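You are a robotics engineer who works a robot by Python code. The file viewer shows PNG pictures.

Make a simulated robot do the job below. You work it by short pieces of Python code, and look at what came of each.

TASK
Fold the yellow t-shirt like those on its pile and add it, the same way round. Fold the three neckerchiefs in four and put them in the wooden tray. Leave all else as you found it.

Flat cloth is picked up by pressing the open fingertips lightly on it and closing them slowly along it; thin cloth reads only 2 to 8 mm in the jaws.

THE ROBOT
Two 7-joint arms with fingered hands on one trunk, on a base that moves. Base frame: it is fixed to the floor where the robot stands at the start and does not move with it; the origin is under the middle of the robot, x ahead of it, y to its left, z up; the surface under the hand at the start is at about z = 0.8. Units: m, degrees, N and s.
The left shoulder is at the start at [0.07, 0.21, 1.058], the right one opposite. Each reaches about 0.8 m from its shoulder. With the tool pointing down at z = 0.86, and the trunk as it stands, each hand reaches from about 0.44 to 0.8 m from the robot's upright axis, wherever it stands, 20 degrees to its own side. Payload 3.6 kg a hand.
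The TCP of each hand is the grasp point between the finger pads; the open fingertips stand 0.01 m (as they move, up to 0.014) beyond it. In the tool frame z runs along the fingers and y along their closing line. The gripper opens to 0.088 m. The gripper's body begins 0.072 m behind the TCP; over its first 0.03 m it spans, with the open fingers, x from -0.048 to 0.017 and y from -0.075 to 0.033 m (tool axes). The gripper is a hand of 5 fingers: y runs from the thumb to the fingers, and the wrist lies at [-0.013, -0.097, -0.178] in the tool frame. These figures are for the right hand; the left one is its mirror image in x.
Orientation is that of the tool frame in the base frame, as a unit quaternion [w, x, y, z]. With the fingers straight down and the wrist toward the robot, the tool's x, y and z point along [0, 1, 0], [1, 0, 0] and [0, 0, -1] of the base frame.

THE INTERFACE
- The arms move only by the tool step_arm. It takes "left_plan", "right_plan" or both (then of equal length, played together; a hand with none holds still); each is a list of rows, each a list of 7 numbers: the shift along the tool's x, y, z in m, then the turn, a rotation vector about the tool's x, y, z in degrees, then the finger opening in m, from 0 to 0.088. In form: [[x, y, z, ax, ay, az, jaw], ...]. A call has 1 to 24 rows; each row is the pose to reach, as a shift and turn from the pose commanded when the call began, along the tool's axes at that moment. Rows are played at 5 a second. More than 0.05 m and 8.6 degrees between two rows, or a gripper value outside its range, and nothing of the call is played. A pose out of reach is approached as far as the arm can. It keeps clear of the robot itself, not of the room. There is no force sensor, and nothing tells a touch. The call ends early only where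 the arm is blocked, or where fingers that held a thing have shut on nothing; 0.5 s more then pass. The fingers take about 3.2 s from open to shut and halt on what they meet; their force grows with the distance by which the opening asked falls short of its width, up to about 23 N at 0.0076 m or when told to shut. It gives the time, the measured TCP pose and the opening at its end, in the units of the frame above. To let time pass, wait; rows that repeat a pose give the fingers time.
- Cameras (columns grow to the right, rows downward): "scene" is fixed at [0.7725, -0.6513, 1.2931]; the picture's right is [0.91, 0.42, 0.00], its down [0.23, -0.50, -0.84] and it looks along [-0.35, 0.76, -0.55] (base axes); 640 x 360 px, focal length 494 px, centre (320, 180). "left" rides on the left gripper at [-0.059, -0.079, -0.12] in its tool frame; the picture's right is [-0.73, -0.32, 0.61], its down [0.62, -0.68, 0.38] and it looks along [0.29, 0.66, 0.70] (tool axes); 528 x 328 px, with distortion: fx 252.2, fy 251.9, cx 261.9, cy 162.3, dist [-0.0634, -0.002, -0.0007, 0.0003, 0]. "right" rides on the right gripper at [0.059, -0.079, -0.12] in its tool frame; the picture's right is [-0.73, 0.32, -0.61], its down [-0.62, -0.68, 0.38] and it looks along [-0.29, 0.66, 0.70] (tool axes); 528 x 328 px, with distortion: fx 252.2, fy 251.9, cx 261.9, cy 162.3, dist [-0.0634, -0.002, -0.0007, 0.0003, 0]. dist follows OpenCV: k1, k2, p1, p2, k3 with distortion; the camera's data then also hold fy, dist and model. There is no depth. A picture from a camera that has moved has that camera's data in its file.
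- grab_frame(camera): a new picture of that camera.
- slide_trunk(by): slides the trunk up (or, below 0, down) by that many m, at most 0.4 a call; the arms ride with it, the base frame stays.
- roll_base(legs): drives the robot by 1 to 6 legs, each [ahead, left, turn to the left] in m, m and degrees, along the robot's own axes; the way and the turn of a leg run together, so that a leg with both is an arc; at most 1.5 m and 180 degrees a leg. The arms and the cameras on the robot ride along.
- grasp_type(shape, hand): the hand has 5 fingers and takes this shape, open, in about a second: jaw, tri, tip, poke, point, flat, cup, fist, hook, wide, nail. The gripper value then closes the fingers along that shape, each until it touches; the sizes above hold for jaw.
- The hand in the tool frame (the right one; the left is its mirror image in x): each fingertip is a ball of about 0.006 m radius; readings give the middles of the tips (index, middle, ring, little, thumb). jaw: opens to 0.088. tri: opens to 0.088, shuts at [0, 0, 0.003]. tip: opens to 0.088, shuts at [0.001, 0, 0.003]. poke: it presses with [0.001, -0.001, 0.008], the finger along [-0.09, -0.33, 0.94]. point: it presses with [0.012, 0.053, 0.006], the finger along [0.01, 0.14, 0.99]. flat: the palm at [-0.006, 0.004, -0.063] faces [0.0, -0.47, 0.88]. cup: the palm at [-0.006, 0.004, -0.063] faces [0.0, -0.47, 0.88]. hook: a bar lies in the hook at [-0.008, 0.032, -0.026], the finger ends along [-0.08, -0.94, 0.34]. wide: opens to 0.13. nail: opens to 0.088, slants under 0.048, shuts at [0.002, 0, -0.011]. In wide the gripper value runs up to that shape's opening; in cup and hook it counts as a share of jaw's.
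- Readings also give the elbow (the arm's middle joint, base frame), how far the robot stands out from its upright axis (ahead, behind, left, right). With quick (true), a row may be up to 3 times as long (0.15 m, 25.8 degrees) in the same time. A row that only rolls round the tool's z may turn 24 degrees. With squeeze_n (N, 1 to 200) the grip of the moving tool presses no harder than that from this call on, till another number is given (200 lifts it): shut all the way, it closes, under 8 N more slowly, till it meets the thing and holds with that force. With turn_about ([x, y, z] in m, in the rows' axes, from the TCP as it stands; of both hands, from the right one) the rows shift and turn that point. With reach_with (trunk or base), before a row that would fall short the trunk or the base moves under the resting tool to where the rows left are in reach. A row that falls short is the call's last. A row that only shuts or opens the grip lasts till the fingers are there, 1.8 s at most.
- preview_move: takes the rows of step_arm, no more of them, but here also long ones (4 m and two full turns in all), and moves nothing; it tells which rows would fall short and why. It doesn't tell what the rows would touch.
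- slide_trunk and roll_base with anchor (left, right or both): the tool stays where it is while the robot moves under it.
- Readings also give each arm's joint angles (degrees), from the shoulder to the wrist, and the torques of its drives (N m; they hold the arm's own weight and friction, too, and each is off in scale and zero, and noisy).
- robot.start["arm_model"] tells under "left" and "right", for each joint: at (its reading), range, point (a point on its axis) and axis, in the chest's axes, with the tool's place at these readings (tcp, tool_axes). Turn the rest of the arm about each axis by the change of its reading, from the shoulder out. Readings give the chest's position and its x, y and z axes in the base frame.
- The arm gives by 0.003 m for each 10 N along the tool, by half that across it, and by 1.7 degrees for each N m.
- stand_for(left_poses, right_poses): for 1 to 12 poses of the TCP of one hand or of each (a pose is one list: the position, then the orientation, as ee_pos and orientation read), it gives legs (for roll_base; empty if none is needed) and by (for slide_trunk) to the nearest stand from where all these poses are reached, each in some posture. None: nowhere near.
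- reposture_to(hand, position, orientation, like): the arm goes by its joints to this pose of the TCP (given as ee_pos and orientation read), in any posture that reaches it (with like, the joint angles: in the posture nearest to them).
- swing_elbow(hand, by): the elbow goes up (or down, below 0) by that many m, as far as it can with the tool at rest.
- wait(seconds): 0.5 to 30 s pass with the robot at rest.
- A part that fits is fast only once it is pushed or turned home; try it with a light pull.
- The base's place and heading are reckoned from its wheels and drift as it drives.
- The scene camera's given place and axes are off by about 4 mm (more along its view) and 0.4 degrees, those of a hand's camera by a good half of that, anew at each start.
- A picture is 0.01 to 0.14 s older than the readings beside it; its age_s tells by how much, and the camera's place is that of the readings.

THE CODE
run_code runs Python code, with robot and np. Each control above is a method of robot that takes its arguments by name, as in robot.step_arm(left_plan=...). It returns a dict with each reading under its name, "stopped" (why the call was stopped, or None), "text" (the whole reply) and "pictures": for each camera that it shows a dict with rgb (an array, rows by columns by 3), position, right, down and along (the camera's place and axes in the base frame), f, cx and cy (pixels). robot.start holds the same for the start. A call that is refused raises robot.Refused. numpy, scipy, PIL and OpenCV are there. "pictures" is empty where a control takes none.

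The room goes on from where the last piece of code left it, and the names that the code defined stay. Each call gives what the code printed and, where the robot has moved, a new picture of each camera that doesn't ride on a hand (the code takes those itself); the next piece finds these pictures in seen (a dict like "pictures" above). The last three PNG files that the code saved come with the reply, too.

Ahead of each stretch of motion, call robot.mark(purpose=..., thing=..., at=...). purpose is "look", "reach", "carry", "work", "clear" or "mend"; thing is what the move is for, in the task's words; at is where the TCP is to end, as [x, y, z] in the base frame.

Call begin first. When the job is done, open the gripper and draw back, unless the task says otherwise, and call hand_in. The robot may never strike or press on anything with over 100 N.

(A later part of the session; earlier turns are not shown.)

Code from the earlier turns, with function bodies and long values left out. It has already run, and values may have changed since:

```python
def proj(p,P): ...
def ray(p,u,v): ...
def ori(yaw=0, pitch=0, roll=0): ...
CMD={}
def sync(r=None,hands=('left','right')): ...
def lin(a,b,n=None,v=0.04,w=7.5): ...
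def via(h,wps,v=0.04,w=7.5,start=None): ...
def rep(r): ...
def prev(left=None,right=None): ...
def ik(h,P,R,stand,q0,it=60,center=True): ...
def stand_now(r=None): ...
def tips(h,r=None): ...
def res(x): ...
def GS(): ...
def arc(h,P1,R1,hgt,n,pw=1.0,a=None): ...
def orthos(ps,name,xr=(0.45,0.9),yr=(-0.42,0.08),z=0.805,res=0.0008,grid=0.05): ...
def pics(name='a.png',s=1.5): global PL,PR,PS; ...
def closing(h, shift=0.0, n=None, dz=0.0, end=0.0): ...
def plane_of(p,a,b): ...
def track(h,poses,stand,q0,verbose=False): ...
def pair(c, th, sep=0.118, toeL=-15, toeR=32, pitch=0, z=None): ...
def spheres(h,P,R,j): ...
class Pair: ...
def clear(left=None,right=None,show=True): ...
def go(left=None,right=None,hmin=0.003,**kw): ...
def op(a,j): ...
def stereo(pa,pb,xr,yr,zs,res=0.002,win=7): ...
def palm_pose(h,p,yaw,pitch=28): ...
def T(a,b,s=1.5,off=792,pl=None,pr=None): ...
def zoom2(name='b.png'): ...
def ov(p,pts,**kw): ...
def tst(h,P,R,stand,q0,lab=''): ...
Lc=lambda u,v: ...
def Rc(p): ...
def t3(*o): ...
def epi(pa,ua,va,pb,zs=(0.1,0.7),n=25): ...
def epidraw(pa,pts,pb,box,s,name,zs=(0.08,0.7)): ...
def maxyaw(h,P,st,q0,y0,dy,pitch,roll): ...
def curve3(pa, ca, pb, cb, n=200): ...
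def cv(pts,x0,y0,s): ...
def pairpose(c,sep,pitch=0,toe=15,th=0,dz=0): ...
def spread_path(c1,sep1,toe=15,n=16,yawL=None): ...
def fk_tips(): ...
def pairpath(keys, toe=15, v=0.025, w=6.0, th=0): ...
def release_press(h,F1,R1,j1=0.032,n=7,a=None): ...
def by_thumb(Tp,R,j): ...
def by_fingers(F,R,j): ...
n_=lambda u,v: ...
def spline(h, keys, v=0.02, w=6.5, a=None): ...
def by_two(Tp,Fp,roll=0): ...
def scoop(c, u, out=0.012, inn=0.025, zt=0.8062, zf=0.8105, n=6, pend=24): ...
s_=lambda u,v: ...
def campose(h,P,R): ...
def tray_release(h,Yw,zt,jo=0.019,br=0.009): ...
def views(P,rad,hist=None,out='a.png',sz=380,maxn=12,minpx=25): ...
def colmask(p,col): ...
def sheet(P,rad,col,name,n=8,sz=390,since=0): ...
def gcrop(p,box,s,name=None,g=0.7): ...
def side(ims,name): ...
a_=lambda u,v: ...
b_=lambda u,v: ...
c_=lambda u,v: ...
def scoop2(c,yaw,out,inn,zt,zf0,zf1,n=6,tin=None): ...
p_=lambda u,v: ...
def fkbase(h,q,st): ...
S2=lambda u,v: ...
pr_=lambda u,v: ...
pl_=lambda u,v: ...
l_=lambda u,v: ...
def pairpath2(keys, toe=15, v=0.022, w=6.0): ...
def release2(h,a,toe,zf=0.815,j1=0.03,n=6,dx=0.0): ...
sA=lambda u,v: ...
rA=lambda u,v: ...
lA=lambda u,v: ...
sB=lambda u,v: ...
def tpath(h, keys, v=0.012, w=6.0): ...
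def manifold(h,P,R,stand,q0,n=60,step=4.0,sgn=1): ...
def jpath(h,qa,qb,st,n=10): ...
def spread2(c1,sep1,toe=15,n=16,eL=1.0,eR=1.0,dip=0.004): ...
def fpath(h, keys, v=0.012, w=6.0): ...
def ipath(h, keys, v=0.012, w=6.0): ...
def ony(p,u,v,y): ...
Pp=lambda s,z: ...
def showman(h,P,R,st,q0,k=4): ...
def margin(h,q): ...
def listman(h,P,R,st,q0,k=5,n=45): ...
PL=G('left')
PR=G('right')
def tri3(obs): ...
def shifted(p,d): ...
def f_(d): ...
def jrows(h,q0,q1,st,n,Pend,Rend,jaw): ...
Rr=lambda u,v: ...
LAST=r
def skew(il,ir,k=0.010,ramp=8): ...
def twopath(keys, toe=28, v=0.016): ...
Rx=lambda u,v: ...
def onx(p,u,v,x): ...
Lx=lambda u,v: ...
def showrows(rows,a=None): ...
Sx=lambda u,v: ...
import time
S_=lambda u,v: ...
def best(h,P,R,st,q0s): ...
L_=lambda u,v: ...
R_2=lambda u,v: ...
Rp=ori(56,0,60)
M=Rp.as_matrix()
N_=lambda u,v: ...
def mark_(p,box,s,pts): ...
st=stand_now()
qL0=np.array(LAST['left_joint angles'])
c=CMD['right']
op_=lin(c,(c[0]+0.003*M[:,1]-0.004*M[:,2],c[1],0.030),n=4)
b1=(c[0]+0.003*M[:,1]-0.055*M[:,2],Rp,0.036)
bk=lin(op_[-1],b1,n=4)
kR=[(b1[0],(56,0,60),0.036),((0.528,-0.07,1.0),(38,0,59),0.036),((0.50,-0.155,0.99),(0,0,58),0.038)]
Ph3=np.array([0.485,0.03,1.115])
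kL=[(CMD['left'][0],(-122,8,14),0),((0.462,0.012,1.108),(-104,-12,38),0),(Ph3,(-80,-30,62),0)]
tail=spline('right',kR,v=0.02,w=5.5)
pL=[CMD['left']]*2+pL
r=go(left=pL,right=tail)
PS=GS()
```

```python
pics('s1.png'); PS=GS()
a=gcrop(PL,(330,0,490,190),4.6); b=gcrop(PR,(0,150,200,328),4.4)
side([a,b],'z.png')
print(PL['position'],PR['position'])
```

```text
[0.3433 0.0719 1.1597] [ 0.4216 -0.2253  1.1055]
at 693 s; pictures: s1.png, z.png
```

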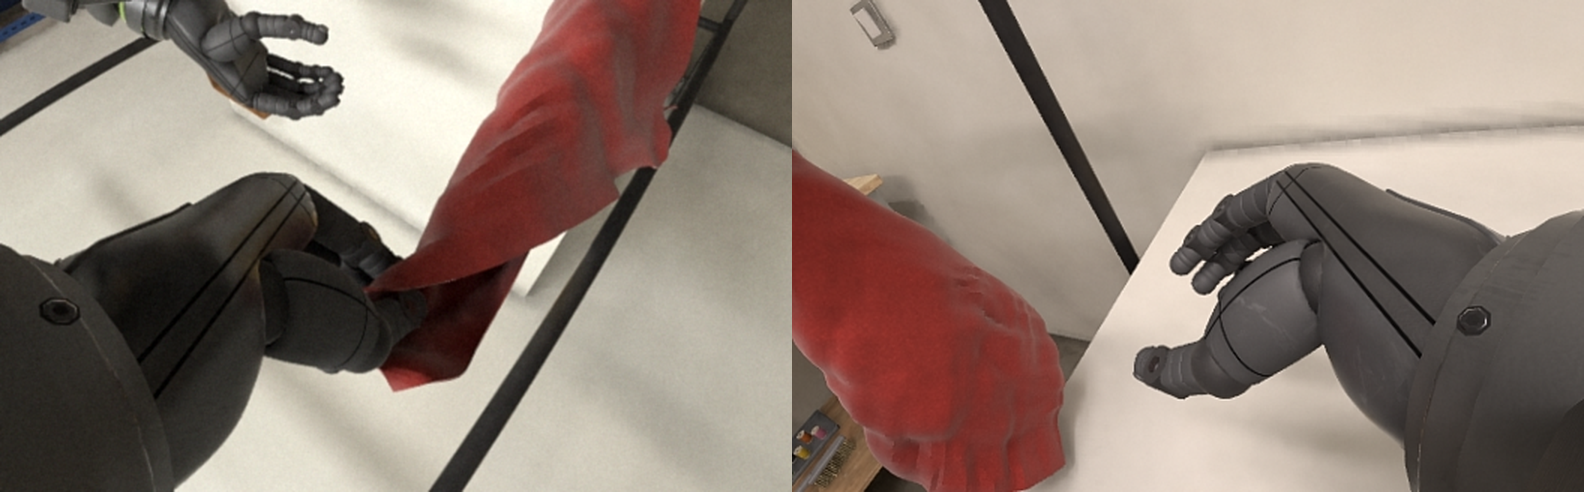

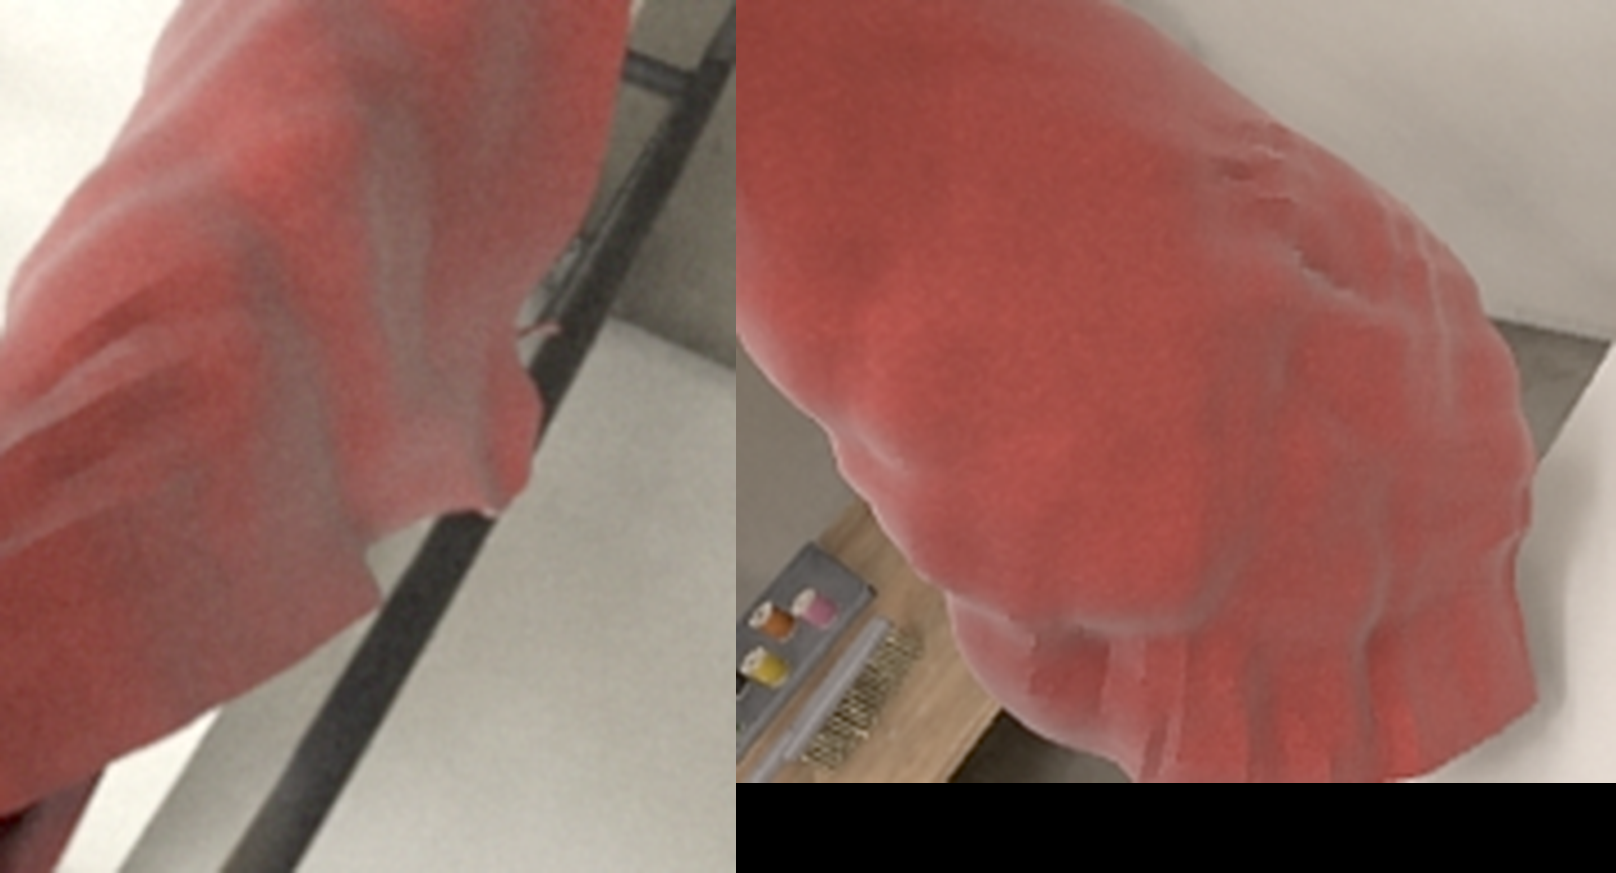

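```python
def onsph(p,u,v,C,rad):
    o=np.array(p['position']); d=ray(p,u,v); b=d@(C-o); h=rad**2-(np.linalg.norm(C-o)**2-b*b)
    return [(o+d*(b+s*np.sqrt(max(h,0)))).round(3).tolist() for s in (-1,1)], round(np.sqrt(np.linalg.norm(C-o)**2-b*b),3)
C=CMD['left'][0]
L_=lambda u,v:(PL,330+u/4.6,v/4.6)
for n,uv,rads in [('bump',(380,605),(0.10,0.11,0.12)),('notch',(368,545),(0.113,0.125,0.135)),('c1',(495,515),(0.146,0.155,0.165)),('corner',(530,470),(0.16,0.17,0.18)),('c2',(543,410),(0.16,0.17,0.18)),('tip',(560,328),(0.2,0.22,0.24))]:
    print(n,[onsph(*L_(*uv),C,r_) for r_ in rads])
print('D',tri3([(PR,(1538-736)/4.4,150+700/4.4),(PS,220+375/4.3,800/4.3)]))
```

```text
bump [([[0.395, 0.073, 1.103], [0.466, 0.074, 1.027]], np.float64(0.085)), ([[0.384, 0.073, 1.116], [0.478, 0.074, 1.014]], np.float64(0.085)), ([[0.373, 0.072, 1.127], [0.488, 0.074, 1.004]], np.float64(0.085))]
notch [([[0.38, 0.071, 1.118], [0.473, 0.068, 1.009]], np.float64(0.088)), ([[0.368, 0.071, 1.131], [0.485, 0.068, 0.996]], np.float64(0.088)), ([[0.359, 0.071, 1.141], [0.493, 0.068, 0.986]], np.float64(0.088))]
c1 [([[0.35, 0.072, 1.151], [0.483, 0.082, 0.979]], np.float64(0.097)), ([[0.343, 0.072, 1.16], [0.49, 0.083, 0.969]], np.float64(0.097)), ([[0.335, 0.071, 1.17], [0.498, 0.083, 0.959]], np.float64(0.097))]
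corner [([[0.339, 0.072, 1.166], [0.483, 0.084, 0.964]], np.float64(0.101)), ([[0.332, 0.071, 1.176], [0.49, 0.084, 0.954]], np.float64(0.101)), ([[0.325, 0.07, 1.186], [0.497, 0.085, 0.944]], np.float64(0.101))]
c2 [([[0.339, 0.072, 1.166], [0.472, 0.08, 0.964]], np.float64(0.104)), ([[0.332, 0.071, 1.177], [0.479, 0.08, 0.953]], np.float64(0.104)), ([[0.325, 0.071, 1.187], [0.486, 0.081, 0.942]], np.float64(0.104))]
tip [([[0.314, 0.071, 1.21], [0.483, 0.076, 0.92]], np.float64(0.109)), ([[0.302, 0.071, 1.23], [0.495, 0.077, 0.9]], np.float64(0.109)), ([[0.291, 0.07, 1.25], [0.507, 0.077, 0.881]], np.float64(0.109))]
D (array([ 0.4622, -0.0164,  0.8285]), array([0.0011, 0.0011]))
at 693 s; pictures: none, as the robot has not moved
```

```python
st=stand_now(); print(st)
def best2(h,P,R,st,q0s):
    bb=None
    for q0 in q0s:
        q=ik(h,np.array(P),R,st,np.array(q0,float))
        if q[1]<1e-3 and q[2]<0.5:
            m=margin(h,q[0])
            if bb is None or m>bb[0]: bb=(round(m),q[0].round(0))
    return bb
import itertools
for dz in (0,0.12):
  s2=(st[0],st[1],st[2],st[3]+dz)
  for P in [(0.50,-0.04,1.10),(0.56,0.05,1.10),(0.60,-0.04,1.10),(0.62,0.05,1.10)]:
    out=[]
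    for yaw,pit,rol in ((45,10,16),(70,10,16),(45,30,16),(70,30,16),(95,30,16),(45,30,40),(70,40,40),(20,30,60),(45,45,60)):
        b=best2('left',P,ori(yaw,pit,rol),s2,[[135,5,-130,85,90,-70,110],[120,10,-130,80,60,-60,150],[20,-10,-20,110,-30,-60,60]])
        out.append(((yaw,pit,rol),None if b is None else b[0]))
    print(dz,P,'L',out)
    out=[]
    for yaw,rol in ((-50,58),(-70,58),(-90,58),(-70,80),(-90,80),(-110,80)):
        b=best2('right',np.array(P)+[-0.03,0.0,-0.13],ori(yaw,0,rol),s2,[[50,50,-60,120,10,-50,130],[20,20,-20,120,0,-60,100],[10,10,-10,110,-50,-60,130]])
        out.append(((yaw,rol),None if b is None else b[0]))
    print('      R',out)
```

```text
(-0.0525, -0.0441, -0.2, 1.1583)
0 (0.5, -0.04, 1.1) L [((45, 10, 16), None), ((70, 10, 16), None), ((45, 30, 16), None), ((70, 30, 16), None), ((95, 30, 16), None), ((45, 30, 40), None), ((70, 40, 40), None), ((20, 30, 60), None), ((45, 45, 60), None)]
      R [((-50, 58), 6), ((-70, 58), 0), ((-90, 58), None), ((-70, 80), 10), ((-90, 80), 0), ((-110, 80), None)]
0 (0.56, 0.05, 1.1) L [((45, 10, 16), None), ((70, 10, 16), None), ((45, 30, 16), None), ((70, 30, 16), None), ((95, 30, 16), None), ((45, 30, 40), None), ((70, 40, 40), None), ((20, 30, 60), None), ((45, 45, 60), None)]
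      R [((-50, 58), 6), ((-70, 58), None), ((-90, 58), None), ((-70, 80), 2), ((-90, 80), None), ((-110, 80), None)]
0 (0.6, -0.04, 1.1) L [((45, 10, 16), None), ((70, 10, 16), None), ((45, 30, 16), None), ((70, 30, 16), None), ((95, 30, 16), None), ((45, 30, 40), None), ((70, 40, 40), None), ((20, 30, 60), None), ((45, 45, 60), None)]
      R [((-50, 58), 10), ((-70, 58), 4), ((-90, 58), None), ((-70, 80), 11), ((-90, 80), 0), ((-110, 80), None)]
0 (0.62, 0.05, 1.1) L [((45, 10, 16), None), ((70, 10, 16), None), ((45, 30, 16), None), ((70, 30, 16), None), ((95, 30, 16), None), ((45, 30, 40), None), ((70, 40, 40), None), ((20, 30, 60), None), ((45, 45, 60), None)]
      R [((-50, 58), 10), ((-70, 58), None), ((-90, 58), None), ((-70, 80), 2), ((-90, 80), None), ((-110, 80), None)]
0.12 (0.5, -0.04, 1.1) L [((45, 10, 16), 0), ((70, 10, 16), None), ((45, 30, 16), None), ((70, 30, 16), None), ((95, 30, 16), None), ((45, 30, 40), None), ((70, 40, 40), None), ((20, 30, 60), None), ((45, 45, 60), None)]
      R [((-50, 58), 22), ((-70, 58), 8), ((-90, 58), None), ((-70, 80), 13), ((-90, 80), 3), ((-110, 80), None)]
0.12 (0.56, 0.05, 1.1) L [((45, 10, 16), 0), ((70, 10, 16), None), ((45, 30, 16), None), ((70, 30, 16), None), ((95, 30, 16), None), ((45, 30, 40), None), ((70, 40, 40), None), ((20, 30, 60), None), ((45, 45, 60), None)]
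      R [((-50, 58), 13), ((-70, 58), 1), ((-90, 58), None), ((-70, 80), 1), ((-90, 80), None), ((-110, 80), None)]
0.12 (0.6, -0.04, 1.1) L [((45, 10, 16), None), ((70, 10, 16), None), ((45, 30, 16), None), ((70, 30, 16), None), ((95, 30, 16), None), ((45, 30, 40), None), ((70, 40, 40), None), ((20, 30, 60), None), ((45, 45, 60), None)]
      R [((-50, 58), 23), ((-70, 58), 9), ((-90, 58), None), ((-70, 80), 7), ((-90, 80), None), ((-110, 80), None)]
0.12 (0.62, 0.05, 1.1) L [((45, 10, 16), 0), ((70, 10, 16), None), ((45, 30, 16), None), ((70, 30, 16), None), ((95, 30, 16), None), ((45, 30, 40), None), ((70, 40, 40), None), ((20, 30, 60), None), ((45, 45, 60), None)]
      R [((-50, 58), 13), ((-70, 58), 1), ((-90, 58), None), ((-70, 80), None), ((-90, 80), None), ((-110, 80), None)]
at 693 s; pictures: none, as the robot has not moved
```

```python
for dz in (0,0.10):
  s2=(st[0],st[1],st[2],st[3]+dz)
  for P in [(0.50,-0.05,1.10),(0.56,-0.05,1.10),(0.50,-0.12,1.10)]:
    print(dz,P)
    for yaw in (60,80,100,120):
        out=[]
        for pit,rol in ((-20,0),(-20,15),(-35,0),(-35,15),(-50,10)):
            b=best2('left',P,ori(yaw,pit,rol),s2,[[135,5,-130,85,90,-70,130],[125,15,-120,85,130,-60,130],[135,10,-135,85,150,-50,110]])
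            out.append(((pit,rol),None if b is None else (b[0],b[1][4:].tolist())))
        print('   ',yaw,out)
    print('      R',[((yaw,rol),(best2('right',np.array(P)+[-0.03,0.0,-0.13],ori(yaw,0,rol),s2,[[50,50,-60,120,10,-50,130],[20,20,-20,120,0,-60,100],[10,10,-10,110,-50,-60,130]]) or [None])[0]) for yaw,rol in ((-45,58),(-60,60),(-70,70),(-80,75))])
```

```text
0 (0.5, -0.05, 1.1)
    60 [((-20, 0), (0, [133.0, -81.0, 108.0])), ((-20, 15), None), ((-35, 0), (0, [138.0, -81.0, 103.0])), ((-35, 15), None), ((-50, 10), None)]
    80 [((-20, 0), None), ((-20, 15), None), ((-35, 0), (0, [137.0, -81.0, 125.0])), ((-35, 15), None), ((-50, 10), (0, [163.0, -81.0, 102.0]))]
    100 [((-20, 0), None), ((-20, 15), None), ((-35, 0), (0, [137.0, -81.0, 146.0])), ((-35, 15), None), ((-50, 10), (0, [134.0, -81.0, 139.0]))]
    120 [((-20, 0), None), ((-20, 15), None), ((-35, 0), (0, [138.0, -81.0, 168.0])), ((-35, 15), None), ((-50, 10), (8, [132.0, -73.0, 163.0]))]
      R [((-45, 58), 7), ((-60, 60), 7), ((-70, 70), 7), ((-80, 75), 4)]
0 (0.56, -0.05, 1.1)
    60 [((-20, 0), None), ((-20, 15), None), ((-35, 0), None), ((-35, 15), None), ((-50, 10), None)]
    80 [((-20, 0), None), ((-20, 15), None), ((-35, 0), None), ((-35, 15), None), ((-50, 10), None)]
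    100 [((-20, 0), None), ((-20, 15), None), ((-35, 0), None), ((-35, 15), None), ((-50, 10), None)]
    120 [((-20, 0), None), ((-20, 15), None), ((-35, 0), None), ((-35, 15), None), ((-50, 10), (0, [132.0, -81.0, 152.0]))]
      R [((-45, 58), 9), ((-60, 60), 8), ((-70, 70), 8), ((-80, 75), 4)]
0 (0.5, -0.12, 1.1)
    60 [((-20, 0), None), ((-20, 15), None), ((-35, 0), (0, [156.0, -81.0, 98.0])), ((-35, 15), None), ((-50, 10), None)]
    80 [((-20, 0), None), ((-20, 15), None), ((-35, 0), (0, [153.0, -81.0, 121.0])), ((-35, 15), None), ((-50, 10), None)]
    100 [((-20, 0), None), ((-20, 15), None), ((-35, 0), (0, [152.0, -81.0, 143.0])), ((-35, 15), None), ((-50, 10), (0, [136.0, -81.0, 141.0]))]
    120 [((-20, 0), None), ((-20, 15), None), ((-35, 0), (0, [152.0, -81.0, 164.0])), ((-35, 15), None), ((-50, 10), (6, [133.0, -74.0, 166.0]))]
      R [((-45, 58), 6), ((-60, 60), 8), ((-70, 70), 13), ((-80, 75), 10)]
0.1 (0.5, -0.05, 1.1)
    60 [((-20, 0), (2, [111.0, -79.0, 120.0])), ((-20, 15), None), ((-35, 0), (3, [116.0, -78.0, 114.0])), ((-35, 15), None), ((-50, 10), (0, [146.0, -81.0, 87.0]))]
    80 [((-20, 0), (0, [121.0, -81.0, 135.0])), ((-20, 15), None), ((-35, 0), (4, [117.0, -77.0, 135.0])), ((-35, 15), None), ((-50, 10), (1, [125.0, -80.0, 118.0]))]
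    100 [((-20, 0), (0, [136.0, -81.0, 148.0])), ((-20, 15), None), ((-35, 0), (6, [121.0, -75.0, 155.0])), ((-35, 15), (0, [145.0, -81.0, 129.0])), ((-50, 10), (8, [122.0, -73.0, 142.0]))]
    120 [((-20, 0), None), ((-20, 15), None), ((-35, 0), (0, [132.0, -69.0, 172.0])), ((-35, 15), (0, [134.0, -81.0, 156.0])), ((-50, 10), (6, [122.0, -64.0, 166.0]))]
      R [((-45, 58), 23), ((-60, 60), 15), ((-70, 70), 13), ((-80, 75), 8)]
0.1 (0.56, -0.05, 1.1)
    60 [((-20, 0), (0, [117.0, -81.0, 105.0])), ((-20, 15), None), ((-35, 0), (0, [125.0, -81.0, 97.0])), ((-35, 15), None), ((-50, 10), None)]
    80 [((-20, 0), None), ((-20, 15), None), ((-35, 0), (0, [123.0, -81.0, 120.0])), ((-35, 15), None), ((-50, 10), None)]
    100 [((-20, 0), None), ((-20, 15), None), ((-35, 0), (0, [122.0, -81.0, 142.0])), ((-35, 15), None), ((-50, 10), (0, [123.0, -81.0, 129.0]))]
    120 [((-20, 0), None), ((-20, 15), None), ((-35, 0), (0, [123.0, -81.0, 164.0])), ((-35, 15), None), ((-50, 10), (8, [120.0, -73.0, 156.0]))]
      R [((-45, 58), 24), ((-60, 60), 16), ((-70, 70), 12), ((-80, 75), 8)]
0.1 (0.5, -0.12, 1.1)
    60 [((-20, 0), (0, [118.0, -81.0, 118.0])), ((-20, 15), None), ((-35, 0), (0, [117.0, -81.0, 114.0])), ((-35, 15), None), ((-50, 10), None)]
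    80 [((-20, 0), (0, [138.0, -81.0, 129.0])), ((-20, 15), None), ((-35, 0), (1, [119.0, -80.0, 136.0])), ((-35, 15), None), ((-50, 10), (0, [127.0, -81.0, 119.0]))]
    100 [((-20, 0), None), ((-20, 15), None), ((-35, 0), (3, [122.0, -78.0, 157.0])), ((-35, 15), None), ((-50, 10), (7, [122.0, -74.0, 145.0]))]
    120 [((-20, 0), None), ((-20, 15), None), ((-35, 0), (0, [138.0, -71.0, 172.0])), ((-35, 15), (0, [146.0, -81.0, 154.0])), ((-50, 10), (3, [123.0, -64.0, 169.0]))]
      R [((-45, 58), 25), ((-60, 60), 21), ((-70, 70), 18), ((-80, 75), 14)]
at 693 s; pictures: none, as the robot has not moved
```

```python
for dz in (0.16,0.22):
  s2=(st[0],st[1],st[2],st[3]+dz)
  for P in [(0.48,-0.06,1.10),(0.52,-0.10,1.10),(0.52,-0.03,1.10)]:
    print(dz,P)
    for yaw in (20,55,80,100):
        out=[]
        for pit,rol in ((-20,5),(-32,5),(-32,15),(-42,12)):
            b=best2('left',P,ori(yaw,pit,rol),s2,[[135,5,-130,85,90,-70,130],[125,15,-120,85,130,-60,130]])
            out.append(((pit,rol),None if b is None else (b[0],b[1][4:].tolist())))
        print('   ',yaw,out)
    print('      R',[((yaw,rol),(best2('right',np.array(P)+[-0.02,-0.02,-0.13],ori(yaw,0,rol),s2,[[50,50,-60,120,10,-50,130],[20,20,-20,120,0,-60,100],[10,10,-10,110,-50,-60,130]]) or [None])) for yaw,rol in ((-60,60),(-70,65),(-80,70))])
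```

```text
0.16 (0.48, -0.06, 1.1)
    20 [((-20, 5), (9, [95.0, -72.0, 89.0])), ((-32, 5), (5, [106.0, -76.0, 76.0])), ((-32, 15), (0, [112.0, -81.0, 67.0])), ((-42, 12), (0, [130.0, -81.0, 56.0]))]
    55 [((-20, 5), (3, [107.0, -78.0, 118.0])), ((-32, 5), (4, [111.0, -77.0, 110.0])), ((-32, 15), (0, [126.0, -81.0, 95.0])), ((-42, 12), (0, [124.0, -81.0, 94.0]))]
    80 [((-20, 5), (0, [117.0, -81.0, 137.0])), ((-32, 5), (5, [115.0, -76.0, 135.0])), ((-32, 15), (0, [130.0, -81.0, 119.0])), ((-42, 12), (3, [120.0, -78.0, 123.0]))]
    100 [((-20, 5), (0, [129.0, -81.0, 151.0])), ((-32, 5), (6, [118.0, -75.0, 155.0])), ((-32, 15), (0, [128.0, -81.0, 140.0])), ((-42, 12), (8, [119.0, -73.0, 145.0]))]
      R [((-60, 60), (20, array([ -3.,  -3., -31., 104., -52., -54., 123.]))), ((-70, 65), (15, array([ -3.,  -8., -32.,  98., -68., -57., 139.]))), ((-80, 70), (12, array([ -2., -11., -34.,  90., -80., -64., 154.])))]
0.16 (0.52, -0.1, 1.1)
    20 [((-20, 5), (5, [95.0, -76.0, 79.0])), ((-32, 5), (0, [108.0, -81.0, 64.0])), ((-32, 15), None), ((-42, 12), None)]
    55 [((-20, 5), (0, [113.0, -81.0, 106.0])), ((-32, 5), (0, [117.0, -81.0, 99.0])), ((-32, 15), None), ((-42, 12), None)]
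    80 [((-20, 5), None), ((-32, 5), (0, [120.0, -81.0, 125.0])), ((-32, 15), None), ((-42, 12), (0, [137.0, -81.0, 109.0]))]
    100 [((-20, 5), None), ((-32, 5), (0, [121.0, -81.0, 146.0])), ((-32, 15), None), ((-42, 12), (1, [119.0, -80.0, 138.0]))]
      R [((-60, 60), (24, array([  2.,   1., -26., 101., -44., -51., 120.]))), ((-70, 65), (18, array([  1.,  -5., -26.,  96., -61., -53., 135.]))), ((-80, 70), (14, array([  3.,  -9., -28.,  89., -74., -60., 151.])))]
0.16 (0.52, -0.03, 1.1)
    20 [((-20, 5), (8, [94.0, -73.0, 80.0])), ((-32, 5), (3, [106.0, -78.0, 66.0])), ((-32, 15), (0, [116.0, -81.0, 56.0])), ((-42, 12), None)]
    55 [((-20, 5), (1, [105.0, -80.0, 109.0])), ((-32, 5), (1, [110.0, -80.0, 101.0])), ((-32, 15), (0, [139.0, -81.0, 82.0])), ((-42, 12), (0, [140.0, -81.0, 79.0]))]
    80 [((-20, 5), (0, [120.0, -81.0, 127.0])), ((-32, 5), (1, [114.0, -80.0, 126.0])), ((-32, 15), (0, [145.0, -81.0, 104.0])), ((-42, 12), (0, [124.0, -81.0, 112.0]))]
    100 [((-20, 5), (0, [136.0, -81.0, 139.0])), ((-32, 5), (2, [117.0, -79.0, 146.0])), ((-32, 15), (0, [141.0, -81.0, 126.0])), ((-42, 12), (3, [119.0, -78.0, 136.0]))]
      R [((-60, 60), (17, array([  6.,  -6., -33.,  93., -52., -56., 127.]))), ((-70, 65), (13, array([  6., -10., -34.,  87., -67., -60., 142.]))), ((-80, 70), (8, array([  8., -15., -34.,  78., -79., -67., 157.])))]
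0.22 (0.48, -0.06, 1.1)
    20 [((-20, 5), (10, [86.0, -71.0, 91.0])), ((-32, 5), (7, [99.0, -74.0, 77.0])), ((-32, 15), (1, [102.0, -80.0, 69.0])), ((-42, 12), (0, [115.0, -81.0, 58.0]))]
    55 [((-20, 5), (5, [99.0, -76.0, 120.0])), ((-32, 5), (6, [103.0, -75.0, 112.0])), ((-32, 15), (0, [113.0, -81.0, 98.0])), ((-42, 12), (1, [113.0, -80.0, 95.0]))]
    80 [((-20, 5), (1, [108.0, -80.0, 139.0])), ((-32, 5), (7, [107.0, -74.0, 137.0])), ((-32, 15), (0, [117.0, -81.0, 122.0])), ((-42, 12), (5, [113.0, -76.0, 123.0]))]
    100 [((-20, 5), (0, [116.0, -81.0, 155.0])), ((-32, 5), (8, [110.0, -73.0, 156.0])), ((-32, 15), (1, [118.0, -80.0, 142.0])), ((-42, 12), (10, [112.0, -71.0, 146.0]))]
      R [((-60, 60), (20, array([ -3.,  -3., -31.,  92., -60., -47., 135.]))), ((-70, 65), (17, array([ -2.,  -6., -32.,  86., -74., -54., 152.]))), ((-80, 70), (5, array([  1., -10., -34.,  77., -84., -63., 167.])))]
0.22 (0.52, -0.1, 1.1)
    20 [((-20, 5), (7, [86.0, -74.0, 80.0])), ((-32, 5), (1, [96.0, -80.0, 64.0])), ((-32, 15), None), ((-42, 12), None)]
    55 [((-20, 5), (0, [100.0, -81.0, 108.0])), ((-32, 5), (0, [102.0, -81.0, 100.0])), ((-32, 15), None), ((-42, 12), None)]
    80 [((-20, 5), (0, [128.0, -81.0, 123.0])), ((-32, 5), (0, [106.0, -81.0, 126.0])), ((-32, 15), None), ((-42, 12), (0, [120.0, -81.0, 110.0]))]
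    100 [((-20, 5), None), ((-32, 5), (1, [110.0, -80.0, 147.0])), ((-32, 15), None), ((-42, 12), (3, [112.0, -78.0, 137.0]))]
      R [((-60, 60), (22, array([  1.,  -1., -25.,  89., -53., -42., 131.]))), ((-70, 65), (18, array([  2.,  -5., -26.,  84., -69., -48., 149.]))), ((-80, 70), (7, array([  5.,  -8., -29.,  75., -80., -58., 165.])))]
0.22 (0.52, -0.03, 1.1)
    20 [((-20, 5), (9, [85.0, -72.0, 82.0])), ((-32, 5), (6, [98.0, -75.0, 67.0])), ((-32, 15), (0, [102.0, -81.0, 58.0])), ((-42, 12), None)]
    55 [((-20, 5), (3, [97.0, -78.0, 111.0])), ((-32, 5), (4, [103.0, -77.0, 102.0])), ((-32, 15), (0, [123.0, -81.0, 85.0])), ((-42, 12), (0, [124.0, -81.0, 81.0]))]
    80 [((-20, 5), (0, [108.0, -81.0, 130.0])), ((-32, 5), (4, [106.0, -77.0, 127.0])), ((-32, 15), (0, [128.0, -81.0, 108.0])), ((-42, 12), (1, [113.0, -80.0, 112.0]))]
    100 [((-20, 5), (0, [122.0, -81.0, 144.0])), ((-32, 5), (5, [109.0, -76.0, 147.0])), ((-32, 15), (0, [125.0, -81.0, 130.0])), ((-42, 12), (6, [112.0, -75.0, 136.0]))]
      R [((-60, 60), (17, array([  6.,  -6., -33.,  81., -60., -49., 139.]))), ((-70, 65), (13, array([  7., -10., -35.,  74., -73., -56., 156.]))), ((-80, 70), (1, array([ 11., -14., -36.,  63., -81., -66., 171.])))]
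at 693 s; pictures: none, as the robot has not moved
```

```python
s2=(st[0],st[1],st[2],st[3]+0.14)
for P in [(0.43,-0.03,1.10),(0.45,-0.05,1.10),(0.46,0.0,1.10)]:
    print(P)
    for o_ in [(-40,-22,35),(10,-20,8),(55,-28,2),(80,-36,8),(100,-42,12),(100,-45,20),(112,-48,20)]:
        print('   ',o_,best2('left',P,ori(*o_),s2,[[135,5,-130,85,90,-70,130],[125,15,-120,85,130,-60,130]]))
    for yaw,rol in ((-55,60),(-65,65),(-75,70)):
        print('      R',(yaw,rol),best2('right',np.array(P)+[-0.02,-0.02,-0.13],ori(yaw,0,rol),s2,[[50,50,-60,120,10,-50,130],[20,20,-20,120,0,-60,100],[10,10,-10,110,-50,-60,130]]),(best2('right',np.array(P)+[-0.07,-0.04,-0.11],ori(yaw,0,rol),s2,[[50,50,-60,120,10,-50,130],[20,20,-20,120,0,-60,100],[10,10,-10,110,-50,-60,130]]) or [None])[0])
```

```text
(0.43, -0.03, 1.1)
    (-40, -22, 35) (12, array([ 116.,    5., -122.,  104.,   77.,  -69.,   44.]))
    (10, -20, 8) (10, array([ 114.,   12., -120.,   96.,   95.,  -71.,   87.]))
    (55, -28, 2) (9, array([ 114.,   14., -121.,   93.,  107.,  -72.,  125.]))
    (80, -36, 8) (8, array([ 112.,   16., -120.,   90.,  117.,  -73.,  137.]))
    (100, -42, 12) (12, array([ 110.,   22., -118.,   93.,  120.,  -69.,  152.]))
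    (100, -45, 20) (8, array([ 106.,   22., -115.,   87.,  124.,  -73.,  141.]))
    (112, -48, 20) (14, array([ 105.,   27., -114.,   93.,  122.,  -67.,  154.]))
      R (-55, 60) (21, array([-10.,  -2., -36., 113., -53., -55., 118.])) 19
      R (-65, 65) (16, array([-11.,  -7., -38., 107., -69., -58., 134.])) 19
      R (-75, 70) (12, array([-10., -11., -39., 100., -82., -64., 149.])) 15
(0.45, -0.05, 1.1)
    (-40, -22, 35) (11, array([ 114.,    2., -120.,   97.,   78.,  -70.,   39.]))
    (10, -20, 8) (10, array([ 112.,    7., -119.,   88.,   96.,  -71.,   83.]))
    (55, -28, 2) (7, array([ 112.,    9., -120.,   85.,  109.,  -74.,  122.]))
    (80, -36, 8) (6, array([ 110.,   12., -119.,   82.,  118.,  -75.,  135.]))
    (100, -42, 12) (10, array([ 108.,   17., -116.,   85.,  121.,  -71.,  150.]))
    (100, -45, 20) (6, array([ 104.,   17., -114.,   79.,  125.,  -75.,  139.]))
    (112, -48, 20) (12, array([ 104.,   22., -112.,   86.,  123.,  -69.,  152.]))
      R (-55, 60) (22, array([ -7.,  -1., -33., 113., -48., -55., 117.])) 19
      R (-65, 65) (17, array([ -9.,  -6., -34., 107., -64., -56., 132.])) 20
      R (-75, 70) (14, array([ -8.,  -9., -36., 100., -78., -62., 147.])) 16
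(0.46, 0.0, 1.1)
    (-40, -22, 35) (12, array([ 114.,   11., -121.,  102.,   74.,  -69.,   37.]))
    (10, -20, 8) (10, array([ 112.,   16., -120.,   92.,   93.,  -71.,   80.]))
    (55, -28, 2) (7, array([ 112.,   17., -121.,   89.,  106.,  -74.,  118.]))
    (80, -36, 8) (5, array([ 110.,   19., -120.,   84.,  117.,  -76.,  131.]))
    (100, -42, 12) (8, array([ 108.,   24., -117.,   87.,  119.,  -73.,  145.]))
    (100, -45, 20) (4, array([ 105.,   23., -115.,   80.,  125.,  -77.,  134.]))
    (112, -48, 20) (10, array([ 104.,   29., -113.,   87.,  122.,  -71.,  147.]))
      R (-55, 60) (17, array([ -3.,  -6., -38., 105., -54., -57., 121.])) 19
      R (-65, 65) (13, array([ -3., -10., -40.,  99., -68., -60., 136.])) 15
      R (-75, 70) (9, array([ -2., -14., -41.,  91., -81., -67., 151.])) 11
at 693 s; pictures: none, as the robot has not moved
```

```python
robot.mark(purpose='mend',thing='red neckerchief (turn its free edge to the right hand)',at=[0.44,-0.04,1.10])
cl,cr=CMD['left'],CMD['right']
r=robot.slide_trunk(by=0.14,anchor='both'); LAST=r; rep(r); sync()
CMD['left']=(CMD['left'][0],CMD['left'][1],0.0); CMD['right']=(CMD['right'][0],CMD['right'][1],cr[2])
Ph4=np.array([0.44,-0.04,1.10])
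kL=[(CMD['left'][0],(-80,-30,62),0),((0.465,0.01,1.11),(-40,-22,35),0),((0.448,-0.015,1.104),(10,-20,9),0),((0.44,-0.03,1.10),(55,-28,3),0),((0.44,-0.038,1.10),(82,-37,8),0),(Ph4,(105,-45,16),0)]
pL=spline('left',kL,v=0.02,w=7.0); n=len(pL); print(n, max(np.degrees((x[1].inv()*y[1]).magnitude()) for x,y in zip([CMD['left']]+pL[:-1],pL)))
pR=via('right',[(np.array([0.44,-0.18,1.0]),ori(-25,0,60),0.04),(np.array([0.375,-0.165,1.0]),ori(-52,0,63),0.042)],v=0.02,w=5); print(len(pR))
st=stand_now(); print(st)
prev(left=pL[:24]); prev(right=pR)
o=track('left',pL,st,LAST['left_joint angles']); print([(round(x[1],3),round(x[3])) for x in o])
clear(left=pL,right=pR+[pR[-1]]*(n-len(pR)))
```

```text
left [0.4853 0.0295 1.1136] err [ 0.3 -0.5 -1.4] ang 0.1 jaw 0.0 elbow [0.272, 0.304, 1.359] q [114.2, 31.2, -119.1, 123.0, 41.7, -59.6, -3.9]
right [ 0.5003 -0.1544  0.9892] err [ 0.3  0.6 -0.8] ang 0.2 jaw 0.036 elbow [0.205, -0.489, 1.201] q [75.1, 54.9, -104.3, 99.3, 51.9, -0.7, 93.6]
t 696.5 stopped None base [-0.057, -0.0438, -0.2] chest [-0.0521, -0.0442, 1.2586]
34 7.934688394966243
11
(-0.0521, -0.0442, -0.2, 1.2586)
every row is in reach
left fingertips at the last pose, as now bent (base frame): [[0.448, -0.027, 1.092], [0.431, -0.027, 1.102], [0.421, -0.016, 1.102], [0.416, -0.004, 1.11], [0.446, -0.028, 1.099]]
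every row is in reach
right fingertips at the last pose, as now bent (base frame): [[0.394, -0.182, 1.003], [0.389, -0.185, 0.99], [0.382, -0.192, 0.98], [0.371, -0.202, 0.973], [0.362, -0.144, 0.999]]
[(np.float64(0.0), 13), (np.float64(0.0), 13), (np.float64(0.0), 13), (np.float64(0.0), 12), (np.float64(0.0), 12), (np.float64(0.0), 12), (np.float64(0.0), 12), (np.float64(0.0), 12), (np.float64(0.0), 11), (np.float64(0.0), 11), (np.float64(0.0), 10), (np.float64(0.0), 10), (np.float64(0.0), 9), (np.float64(0.0), 9), (np.float64(0.0), 9), (np.float64(0.0), 9), (np.float64(0.0), 8), (np.float64(0.0), 8), (np.float64(0.0), 7), (np.float64(0.0), 7), (np.float64(0.0), 6), (np.float64(0.0), 6), (np.float64(0.0), 6), (np.float64(0.0), 6), (np.float64(0.0), 5), (np.float64(0.0), 5), (np.float64(0.0), 5), (np.float64(0.0), 5), (np.float64(0.0), 5), (np.float64(0.0), 6), (np.float64(0.0), 6), (np.float64(0.0), 7), (np.float64(0.0), 8), (np.float64(0.0), 9)]
clear: hands 0.114 (row 9) poles 0.188 (row 33) wall 0.420
at 697 s; pictures: scene
```

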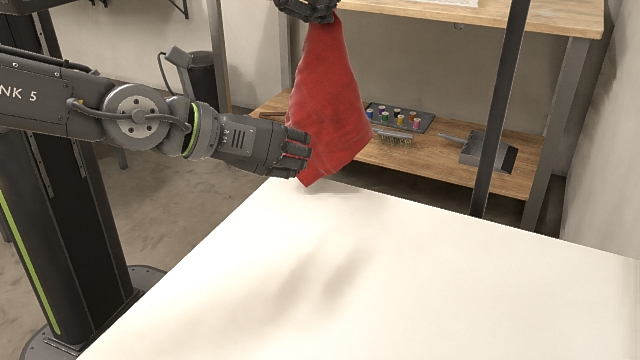

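```python
print(r['text'][:400])
Pw=np.array([0.38,-0.17,1.0]); Rw=ori(-50,0,63)
listman('right',Pw,Rw,st,[10,30,-40,125,-30,-55,120],k=5)
qR0=np.array(LAST['right_joint angles'])
qR1=ik('right',Pw,Rw,st,np.array([10,35,-45,130,-30,-55,125.]),center=False)[0]; print(qR1.round(0))
pR=jrows('right',qR0,qR1,st,14,Pw,Rw,0.042)
showrows(pR,CMD['right']); prev(right=pR)
```

```text
time_s: 696.5
left_ee_pos: [0.4853, 0.0295, 1.1136]
left_orientation: [-0.265, 0.836, -0.061, 0.477]
left_grip_width: 0.0
left_shape: jaw
left_fingertips: [[-0.0052, 0.0097, 0.0044], [0.008, -0.004, -0.0002], [0.0229, -0.0009, -0.0007], [0.0357, 0.001, -0.0098], [-0.0046, 0.0047, -0.0022]]
left_joint angles: [114.2, 31.2, -119.1, 123.0, 41.7, -59.6, -3.9]
left_joint torques: [12.74, 1.29, 6.1, -2.
    [-26. -26.  -2. 139.   1. -45.  46.] -3.3
    [-25. -16.  -6. 139.  -7. -45.  61.] 5.1
    [-24.  -6. -10. 139. -14. -47.  76.] 5.1
    [-22.   5. -15. 139. -20. -50.  91.] 5.1
    [-19.  14. -19. 139. -23. -54. 102.] 5.1
    [-14.  24. -26. 139. -27. -59. 115.] 5.1
    [ -7.  34. -34. 139. -29. -65. 127.] 5.1
    [  1.  43. -45. 139. -29. -70. 138.] 5.1
    [ 12.  49. -57. 139. -29. -75. 147.] 5.1
    [ 24.  53. -69. 139. -28. -79. 155.] 1.7
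    [ 36.  54. -83. 139. -27. -83. 162.] -2.0
    [ 49.  55. -96. 139. -25. -86. 169.] -5.3
[ -3.  39. -39. 139. -29. -67. 133.]
[ 0.486 -0.14   0.978] 0.042 thumb [ 0.459  -0.1386  0.9771] fing [ 0.513 -0.137  0.975] 0.023 2.0
[ 0.468 -0.122  0.965] 0.042 thumb [ 0.4412 -0.1218  0.965 ] fing [ 0.495 -0.119  0.962] 0.028 2.1
[ 0.449 -0.104  0.953] 0.042 thumb [ 0.4217 -0.1038  0.9537] fing [ 0.475 -0.1    0.95 ] 0.029 1.7
[ 0.429 -0.086  0.944] 0.042 thumb [ 0.4024 -0.0863  0.9449] fing [ 0.456 -0.082  0.94 ] 0.028 1.0
[ 0.412 -0.071  0.939] 0.042 thumb [ 0.3853 -0.0706  0.9397] fing [ 0.439 -0.068  0.935] 0.023 1.1
[ 0.399 -0.06   0.938] 0.042 thumb [ 0.372  -0.0584  0.9387] fing [ 0.426 -0.058  0.934] 0.017 2.4
[ 0.39  -0.054  0.941] 0.042 thumb [ 0.3634 -0.051   0.9419] fing [ 0.417 -0.054  0.938] 0.011 4.0
[ 0.386 -0.056  0.948] 0.042 thumb [ 0.3594 -0.0497  0.9484] fing [ 0.413 -0.057  0.946] 0.008 5.5
[ 0.385 -0.064  0.958] 0.042 thumb [ 0.3591 -0.0555  0.9573] fing [ 0.411 -0.069  0.955] 0.013 6.7
[ 0.385 -0.08   0.968] 0.042 thumb [ 0.3611 -0.0682  0.9671] fing [ 0.411 -0.088  0.966] 0.019 7.5
[ 0.386 -0.102  0.978] 0.042 thumb [ 0.3635 -0.0864  0.9769] fing [ 0.41  -0.113  0.976] 0.024 7.8
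[ 0.385 -0.126  0.987] 0.042 thumb [ 0.365  -0.1078  0.9858] fing [ 0.408 -0.14   0.985] 0.026 7.6
[ 0.383 -0.15   0.994] 0.042 thumb [ 0.3651 -0.1295  0.9933] fing [ 0.404 -0.167  0.993] 0.025 6.7
[ 0.38 -0.17  1.  ] 0.042 thumb [ 0.364  -0.1482  0.9991] fing [ 0.399 -0.189  0.999] 0.021 5.4
every row is in reach
right fingertips at the last pose, as now bent (base frame): [[0.4, -0.186, 1.003], [0.395, -0.19, 0.99], [0.388, -0.196, 0.98], [0.377, -0.207, 0.973], [0.366, -0.15, 0.999]]
at 697 s; pictures: scene
```

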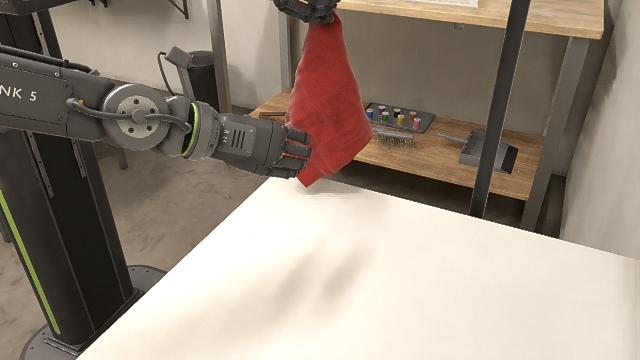

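```python
Pw=np.array([0.41,-0.18,1.0]); Rw=ori(-45,0,62)
pR=lin(CMD['right'],(Pw,Rw,0.042),n=16); pR=pR+[pR[-1]]*(len(pL)-len(pR))
prev(left=pL[:24],right=pR[:24])
robot.mark(purpose='mend',thing='red neckerchief (turn its free edge to the right hand)',at=Ph4.tolist())
r=go(left=pL,right=pR); print(r['stopped'])
time.sleep(2.0)
pics('s1.png'); PS=GS()
gcrop(PS,(200,0,380,220),4.3,'z2.png')
```

```text
every row is in reach
left fingertips at the last pose, as now bent (base frame): [[0.448, -0.027, 1.092], [0.431, -0.027, 1.102], [0.421, -0.016, 1.102], [0.416, -0.004, 1.11], [0.446, -0.028, 1.099]]
right fingertips at the last pose, as now bent (base frame): [[0.431, -0.195, 1.003], [0.426, -0.198, 0.99], [0.42, -0.206, 0.98], [0.41, -0.217, 0.973], [0.394, -0.161, 0.999]]
clear: hands 0.117 (row 11) poles 0.188 (row 33) wall 0.420
Traceback (most recent call last):
  File "code359", line 5, in <module>
    r=go(left=pL,right=pR); print(r['stopped'])
  File "code56", line 22, in go
    assert 'every row is in reach' in t,t
           ^^^^^^^^^^^^^^^^^^^^^^^^^^^^
AssertionError: left hand would fall short: row 19, 20, 21, 22, 23, 24 (row 19: joint 6, 7 at its end (1 is at the shoulder); short by 0.001 m and 54.0 degrees; another posture of the arm reaches the last pose; with reach_with the robot looks for a place from which the rows are in reach)
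left fingertips at the last pose, as now bent (base frame): [[0.443, -0.035, 1.089], [0.433, -0.043, 1.104], [0.418, -0.042, 1.105], [0.406, -0.034, 1.113], [0.443, -0.035, 1.097]]
right fingertips at the last pose, as now bent (base frame): [[0.431, -0.195, 1.003], [0.426, -0.198, 0.99], [0.42, -0.206, 0.98], [0.41, -0.217, 0.973], [0.394, -0.161, 0.999]]
at 697 s; pictures: scene
```

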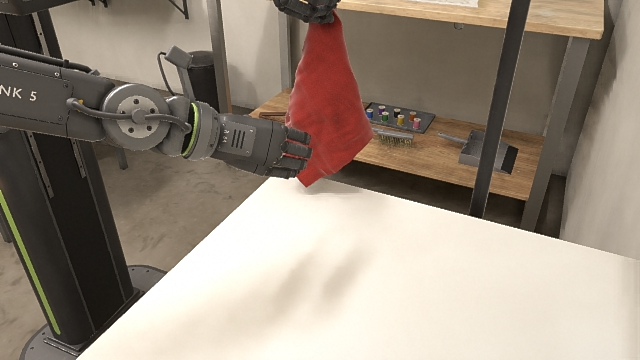

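```python
robot.mark(purpose='mend',thing='red neckerchief (turn its free edge to the right hand)',at=Ph4.tolist())
r=go(left=pL[:17],right=pR[:17]); print(r['stopped'])
if r['stopped'] is None:
    prev(left=pL[17:])
    r=go(left=pL[17:]); print(r['stopped'])
time.sleep(2.0)
pics('s1.png'); PS=GS()
gcrop(PS,(200,0,380,220),4.3,'z2.png')
```

```text
clear: hands 0.117 (row 11) poles 0.223 (row 15) wall 0.423
left [ 0.4487 -0.0138  1.1042] err [ 0.2  0.3 -0. ] ang 0.2 jaw 0.0 elbow [0.285, 0.208, 1.402] q [120.7, 12.4, -121.2, 93.2, 101.3, -71.5, 76.4]
right [ 0.4103 -0.1806  1.0003] err [ 0.3 -0.6  0.3] ang 0.3 jaw 0.0395 elbow [0.05, -0.457, 1.031] q [3.3, 44.9, -38.5, 135.3, -18.7, -61.8, 132.3]
t 701.1 stopped None base [-0.057, -0.0438, -0.2] chest [-0.0528, -0.0444, 1.2594]
None
every row is in reach
left fingertips at the last pose, as now bent (base frame): [[0.442, -0.035, 1.089], [0.433, -0.043, 1.104], [0.418, -0.042, 1.105], [0.406, -0.034, 1.113], [0.444, -0.033, 1.097]]
clear: hands 0.153 (row 16) poles 0.188 (row 16) wall 0.420
left [ 0.4401 -0.0395  1.1002] err [0.1 0.5 0.2] ang 0.2 jaw 0.0 elbow [0.287, 0.245, 1.378] q [116.8, 19.5, -121.9, 88.9, 132.6, -68.3, 146.7]
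right [ 0.4103 -0.1803  1.0004] err [ 0.3 -0.3  0.4] ang 0.3 jaw 0.0395 elbow [0.05, -0.458, 1.03] q [3.5, 44.9, -38.5, 135.5, -18.4, -62.0, 132.2]
t 705.1 stopped None base [-0.057, -0.0438, -0.2] chest [-0.0528, -0.044, 1.2581]
None
at 706 s; pictures: scene, s1.png, z2.png
```

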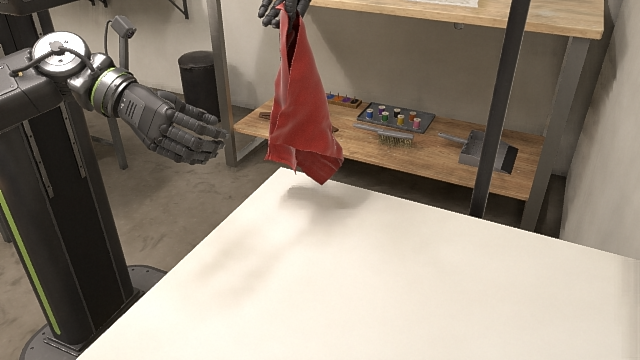

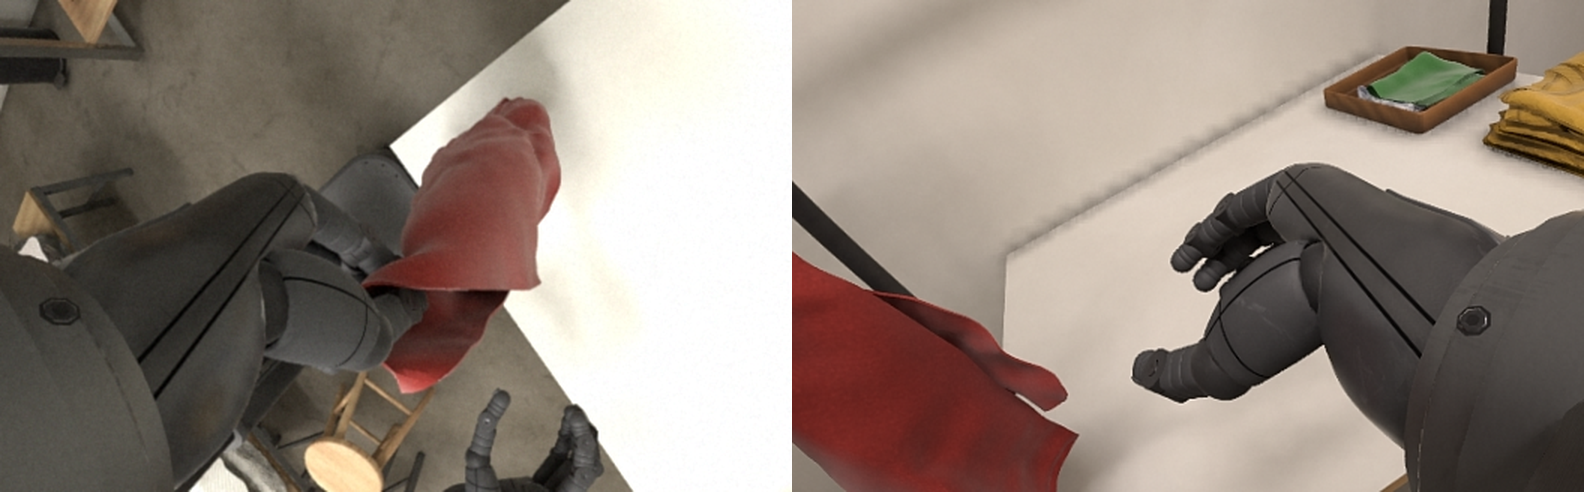

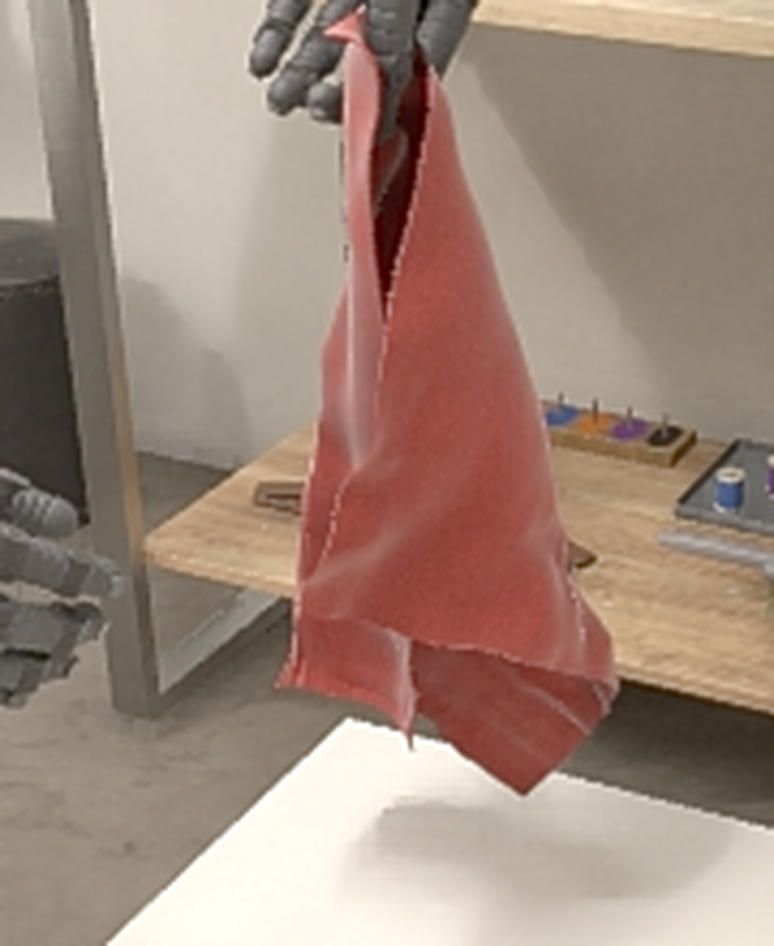

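```python
pics('s1.png'); PS=GS()
a=gcrop(PR,(40,170,210,328),5); b=gcrop(PL,(250,110,400,270),5)
side([a,b],'z.png')
gcrop(PS,(250,50,350,190),7,'z2.png')
print(PL['position'],PR['position'])
for n,X in [('R%d'%i,t) for i,t in enumerate(tips('right'))]+[('L%d'%i,t) for i,t in enumerate(tips('left'))]:
    print(n,X.round(3),(np.array(proj(PS,X)).ravel()[:2]).round(1))
```

```text
[ 0.5252 -0.0024  1.2278] [ 0.2997 -0.1798  1.1111]
R0 [ 0.433 -0.195  1.003] [224.4 134.4]
R1 [ 0.428 -0.2    0.99 ] [220.1 144.2]
R2 [ 0.421 -0.207  0.979] [213.2 153.2]
R3 [ 0.413 -0.219  0.974] [203.1 159.7]
R4 [ 0.393 -0.159  0.999] [214.8 120.2]
L0 [ 0.443 -0.034  1.088] [289.1  35.6]
L1 [ 0.433 -0.044  1.105] [279.6  24. ]
L2 [ 0.418 -0.041  1.106] [270.9  21.9]
L3 [ 0.406 -0.034  1.113] [265.8  14.4]
L4 [ 0.445 -0.033  1.096] [290.6  29.8]
at 706 s; pictures: s1.png, z.png, z2.png
```

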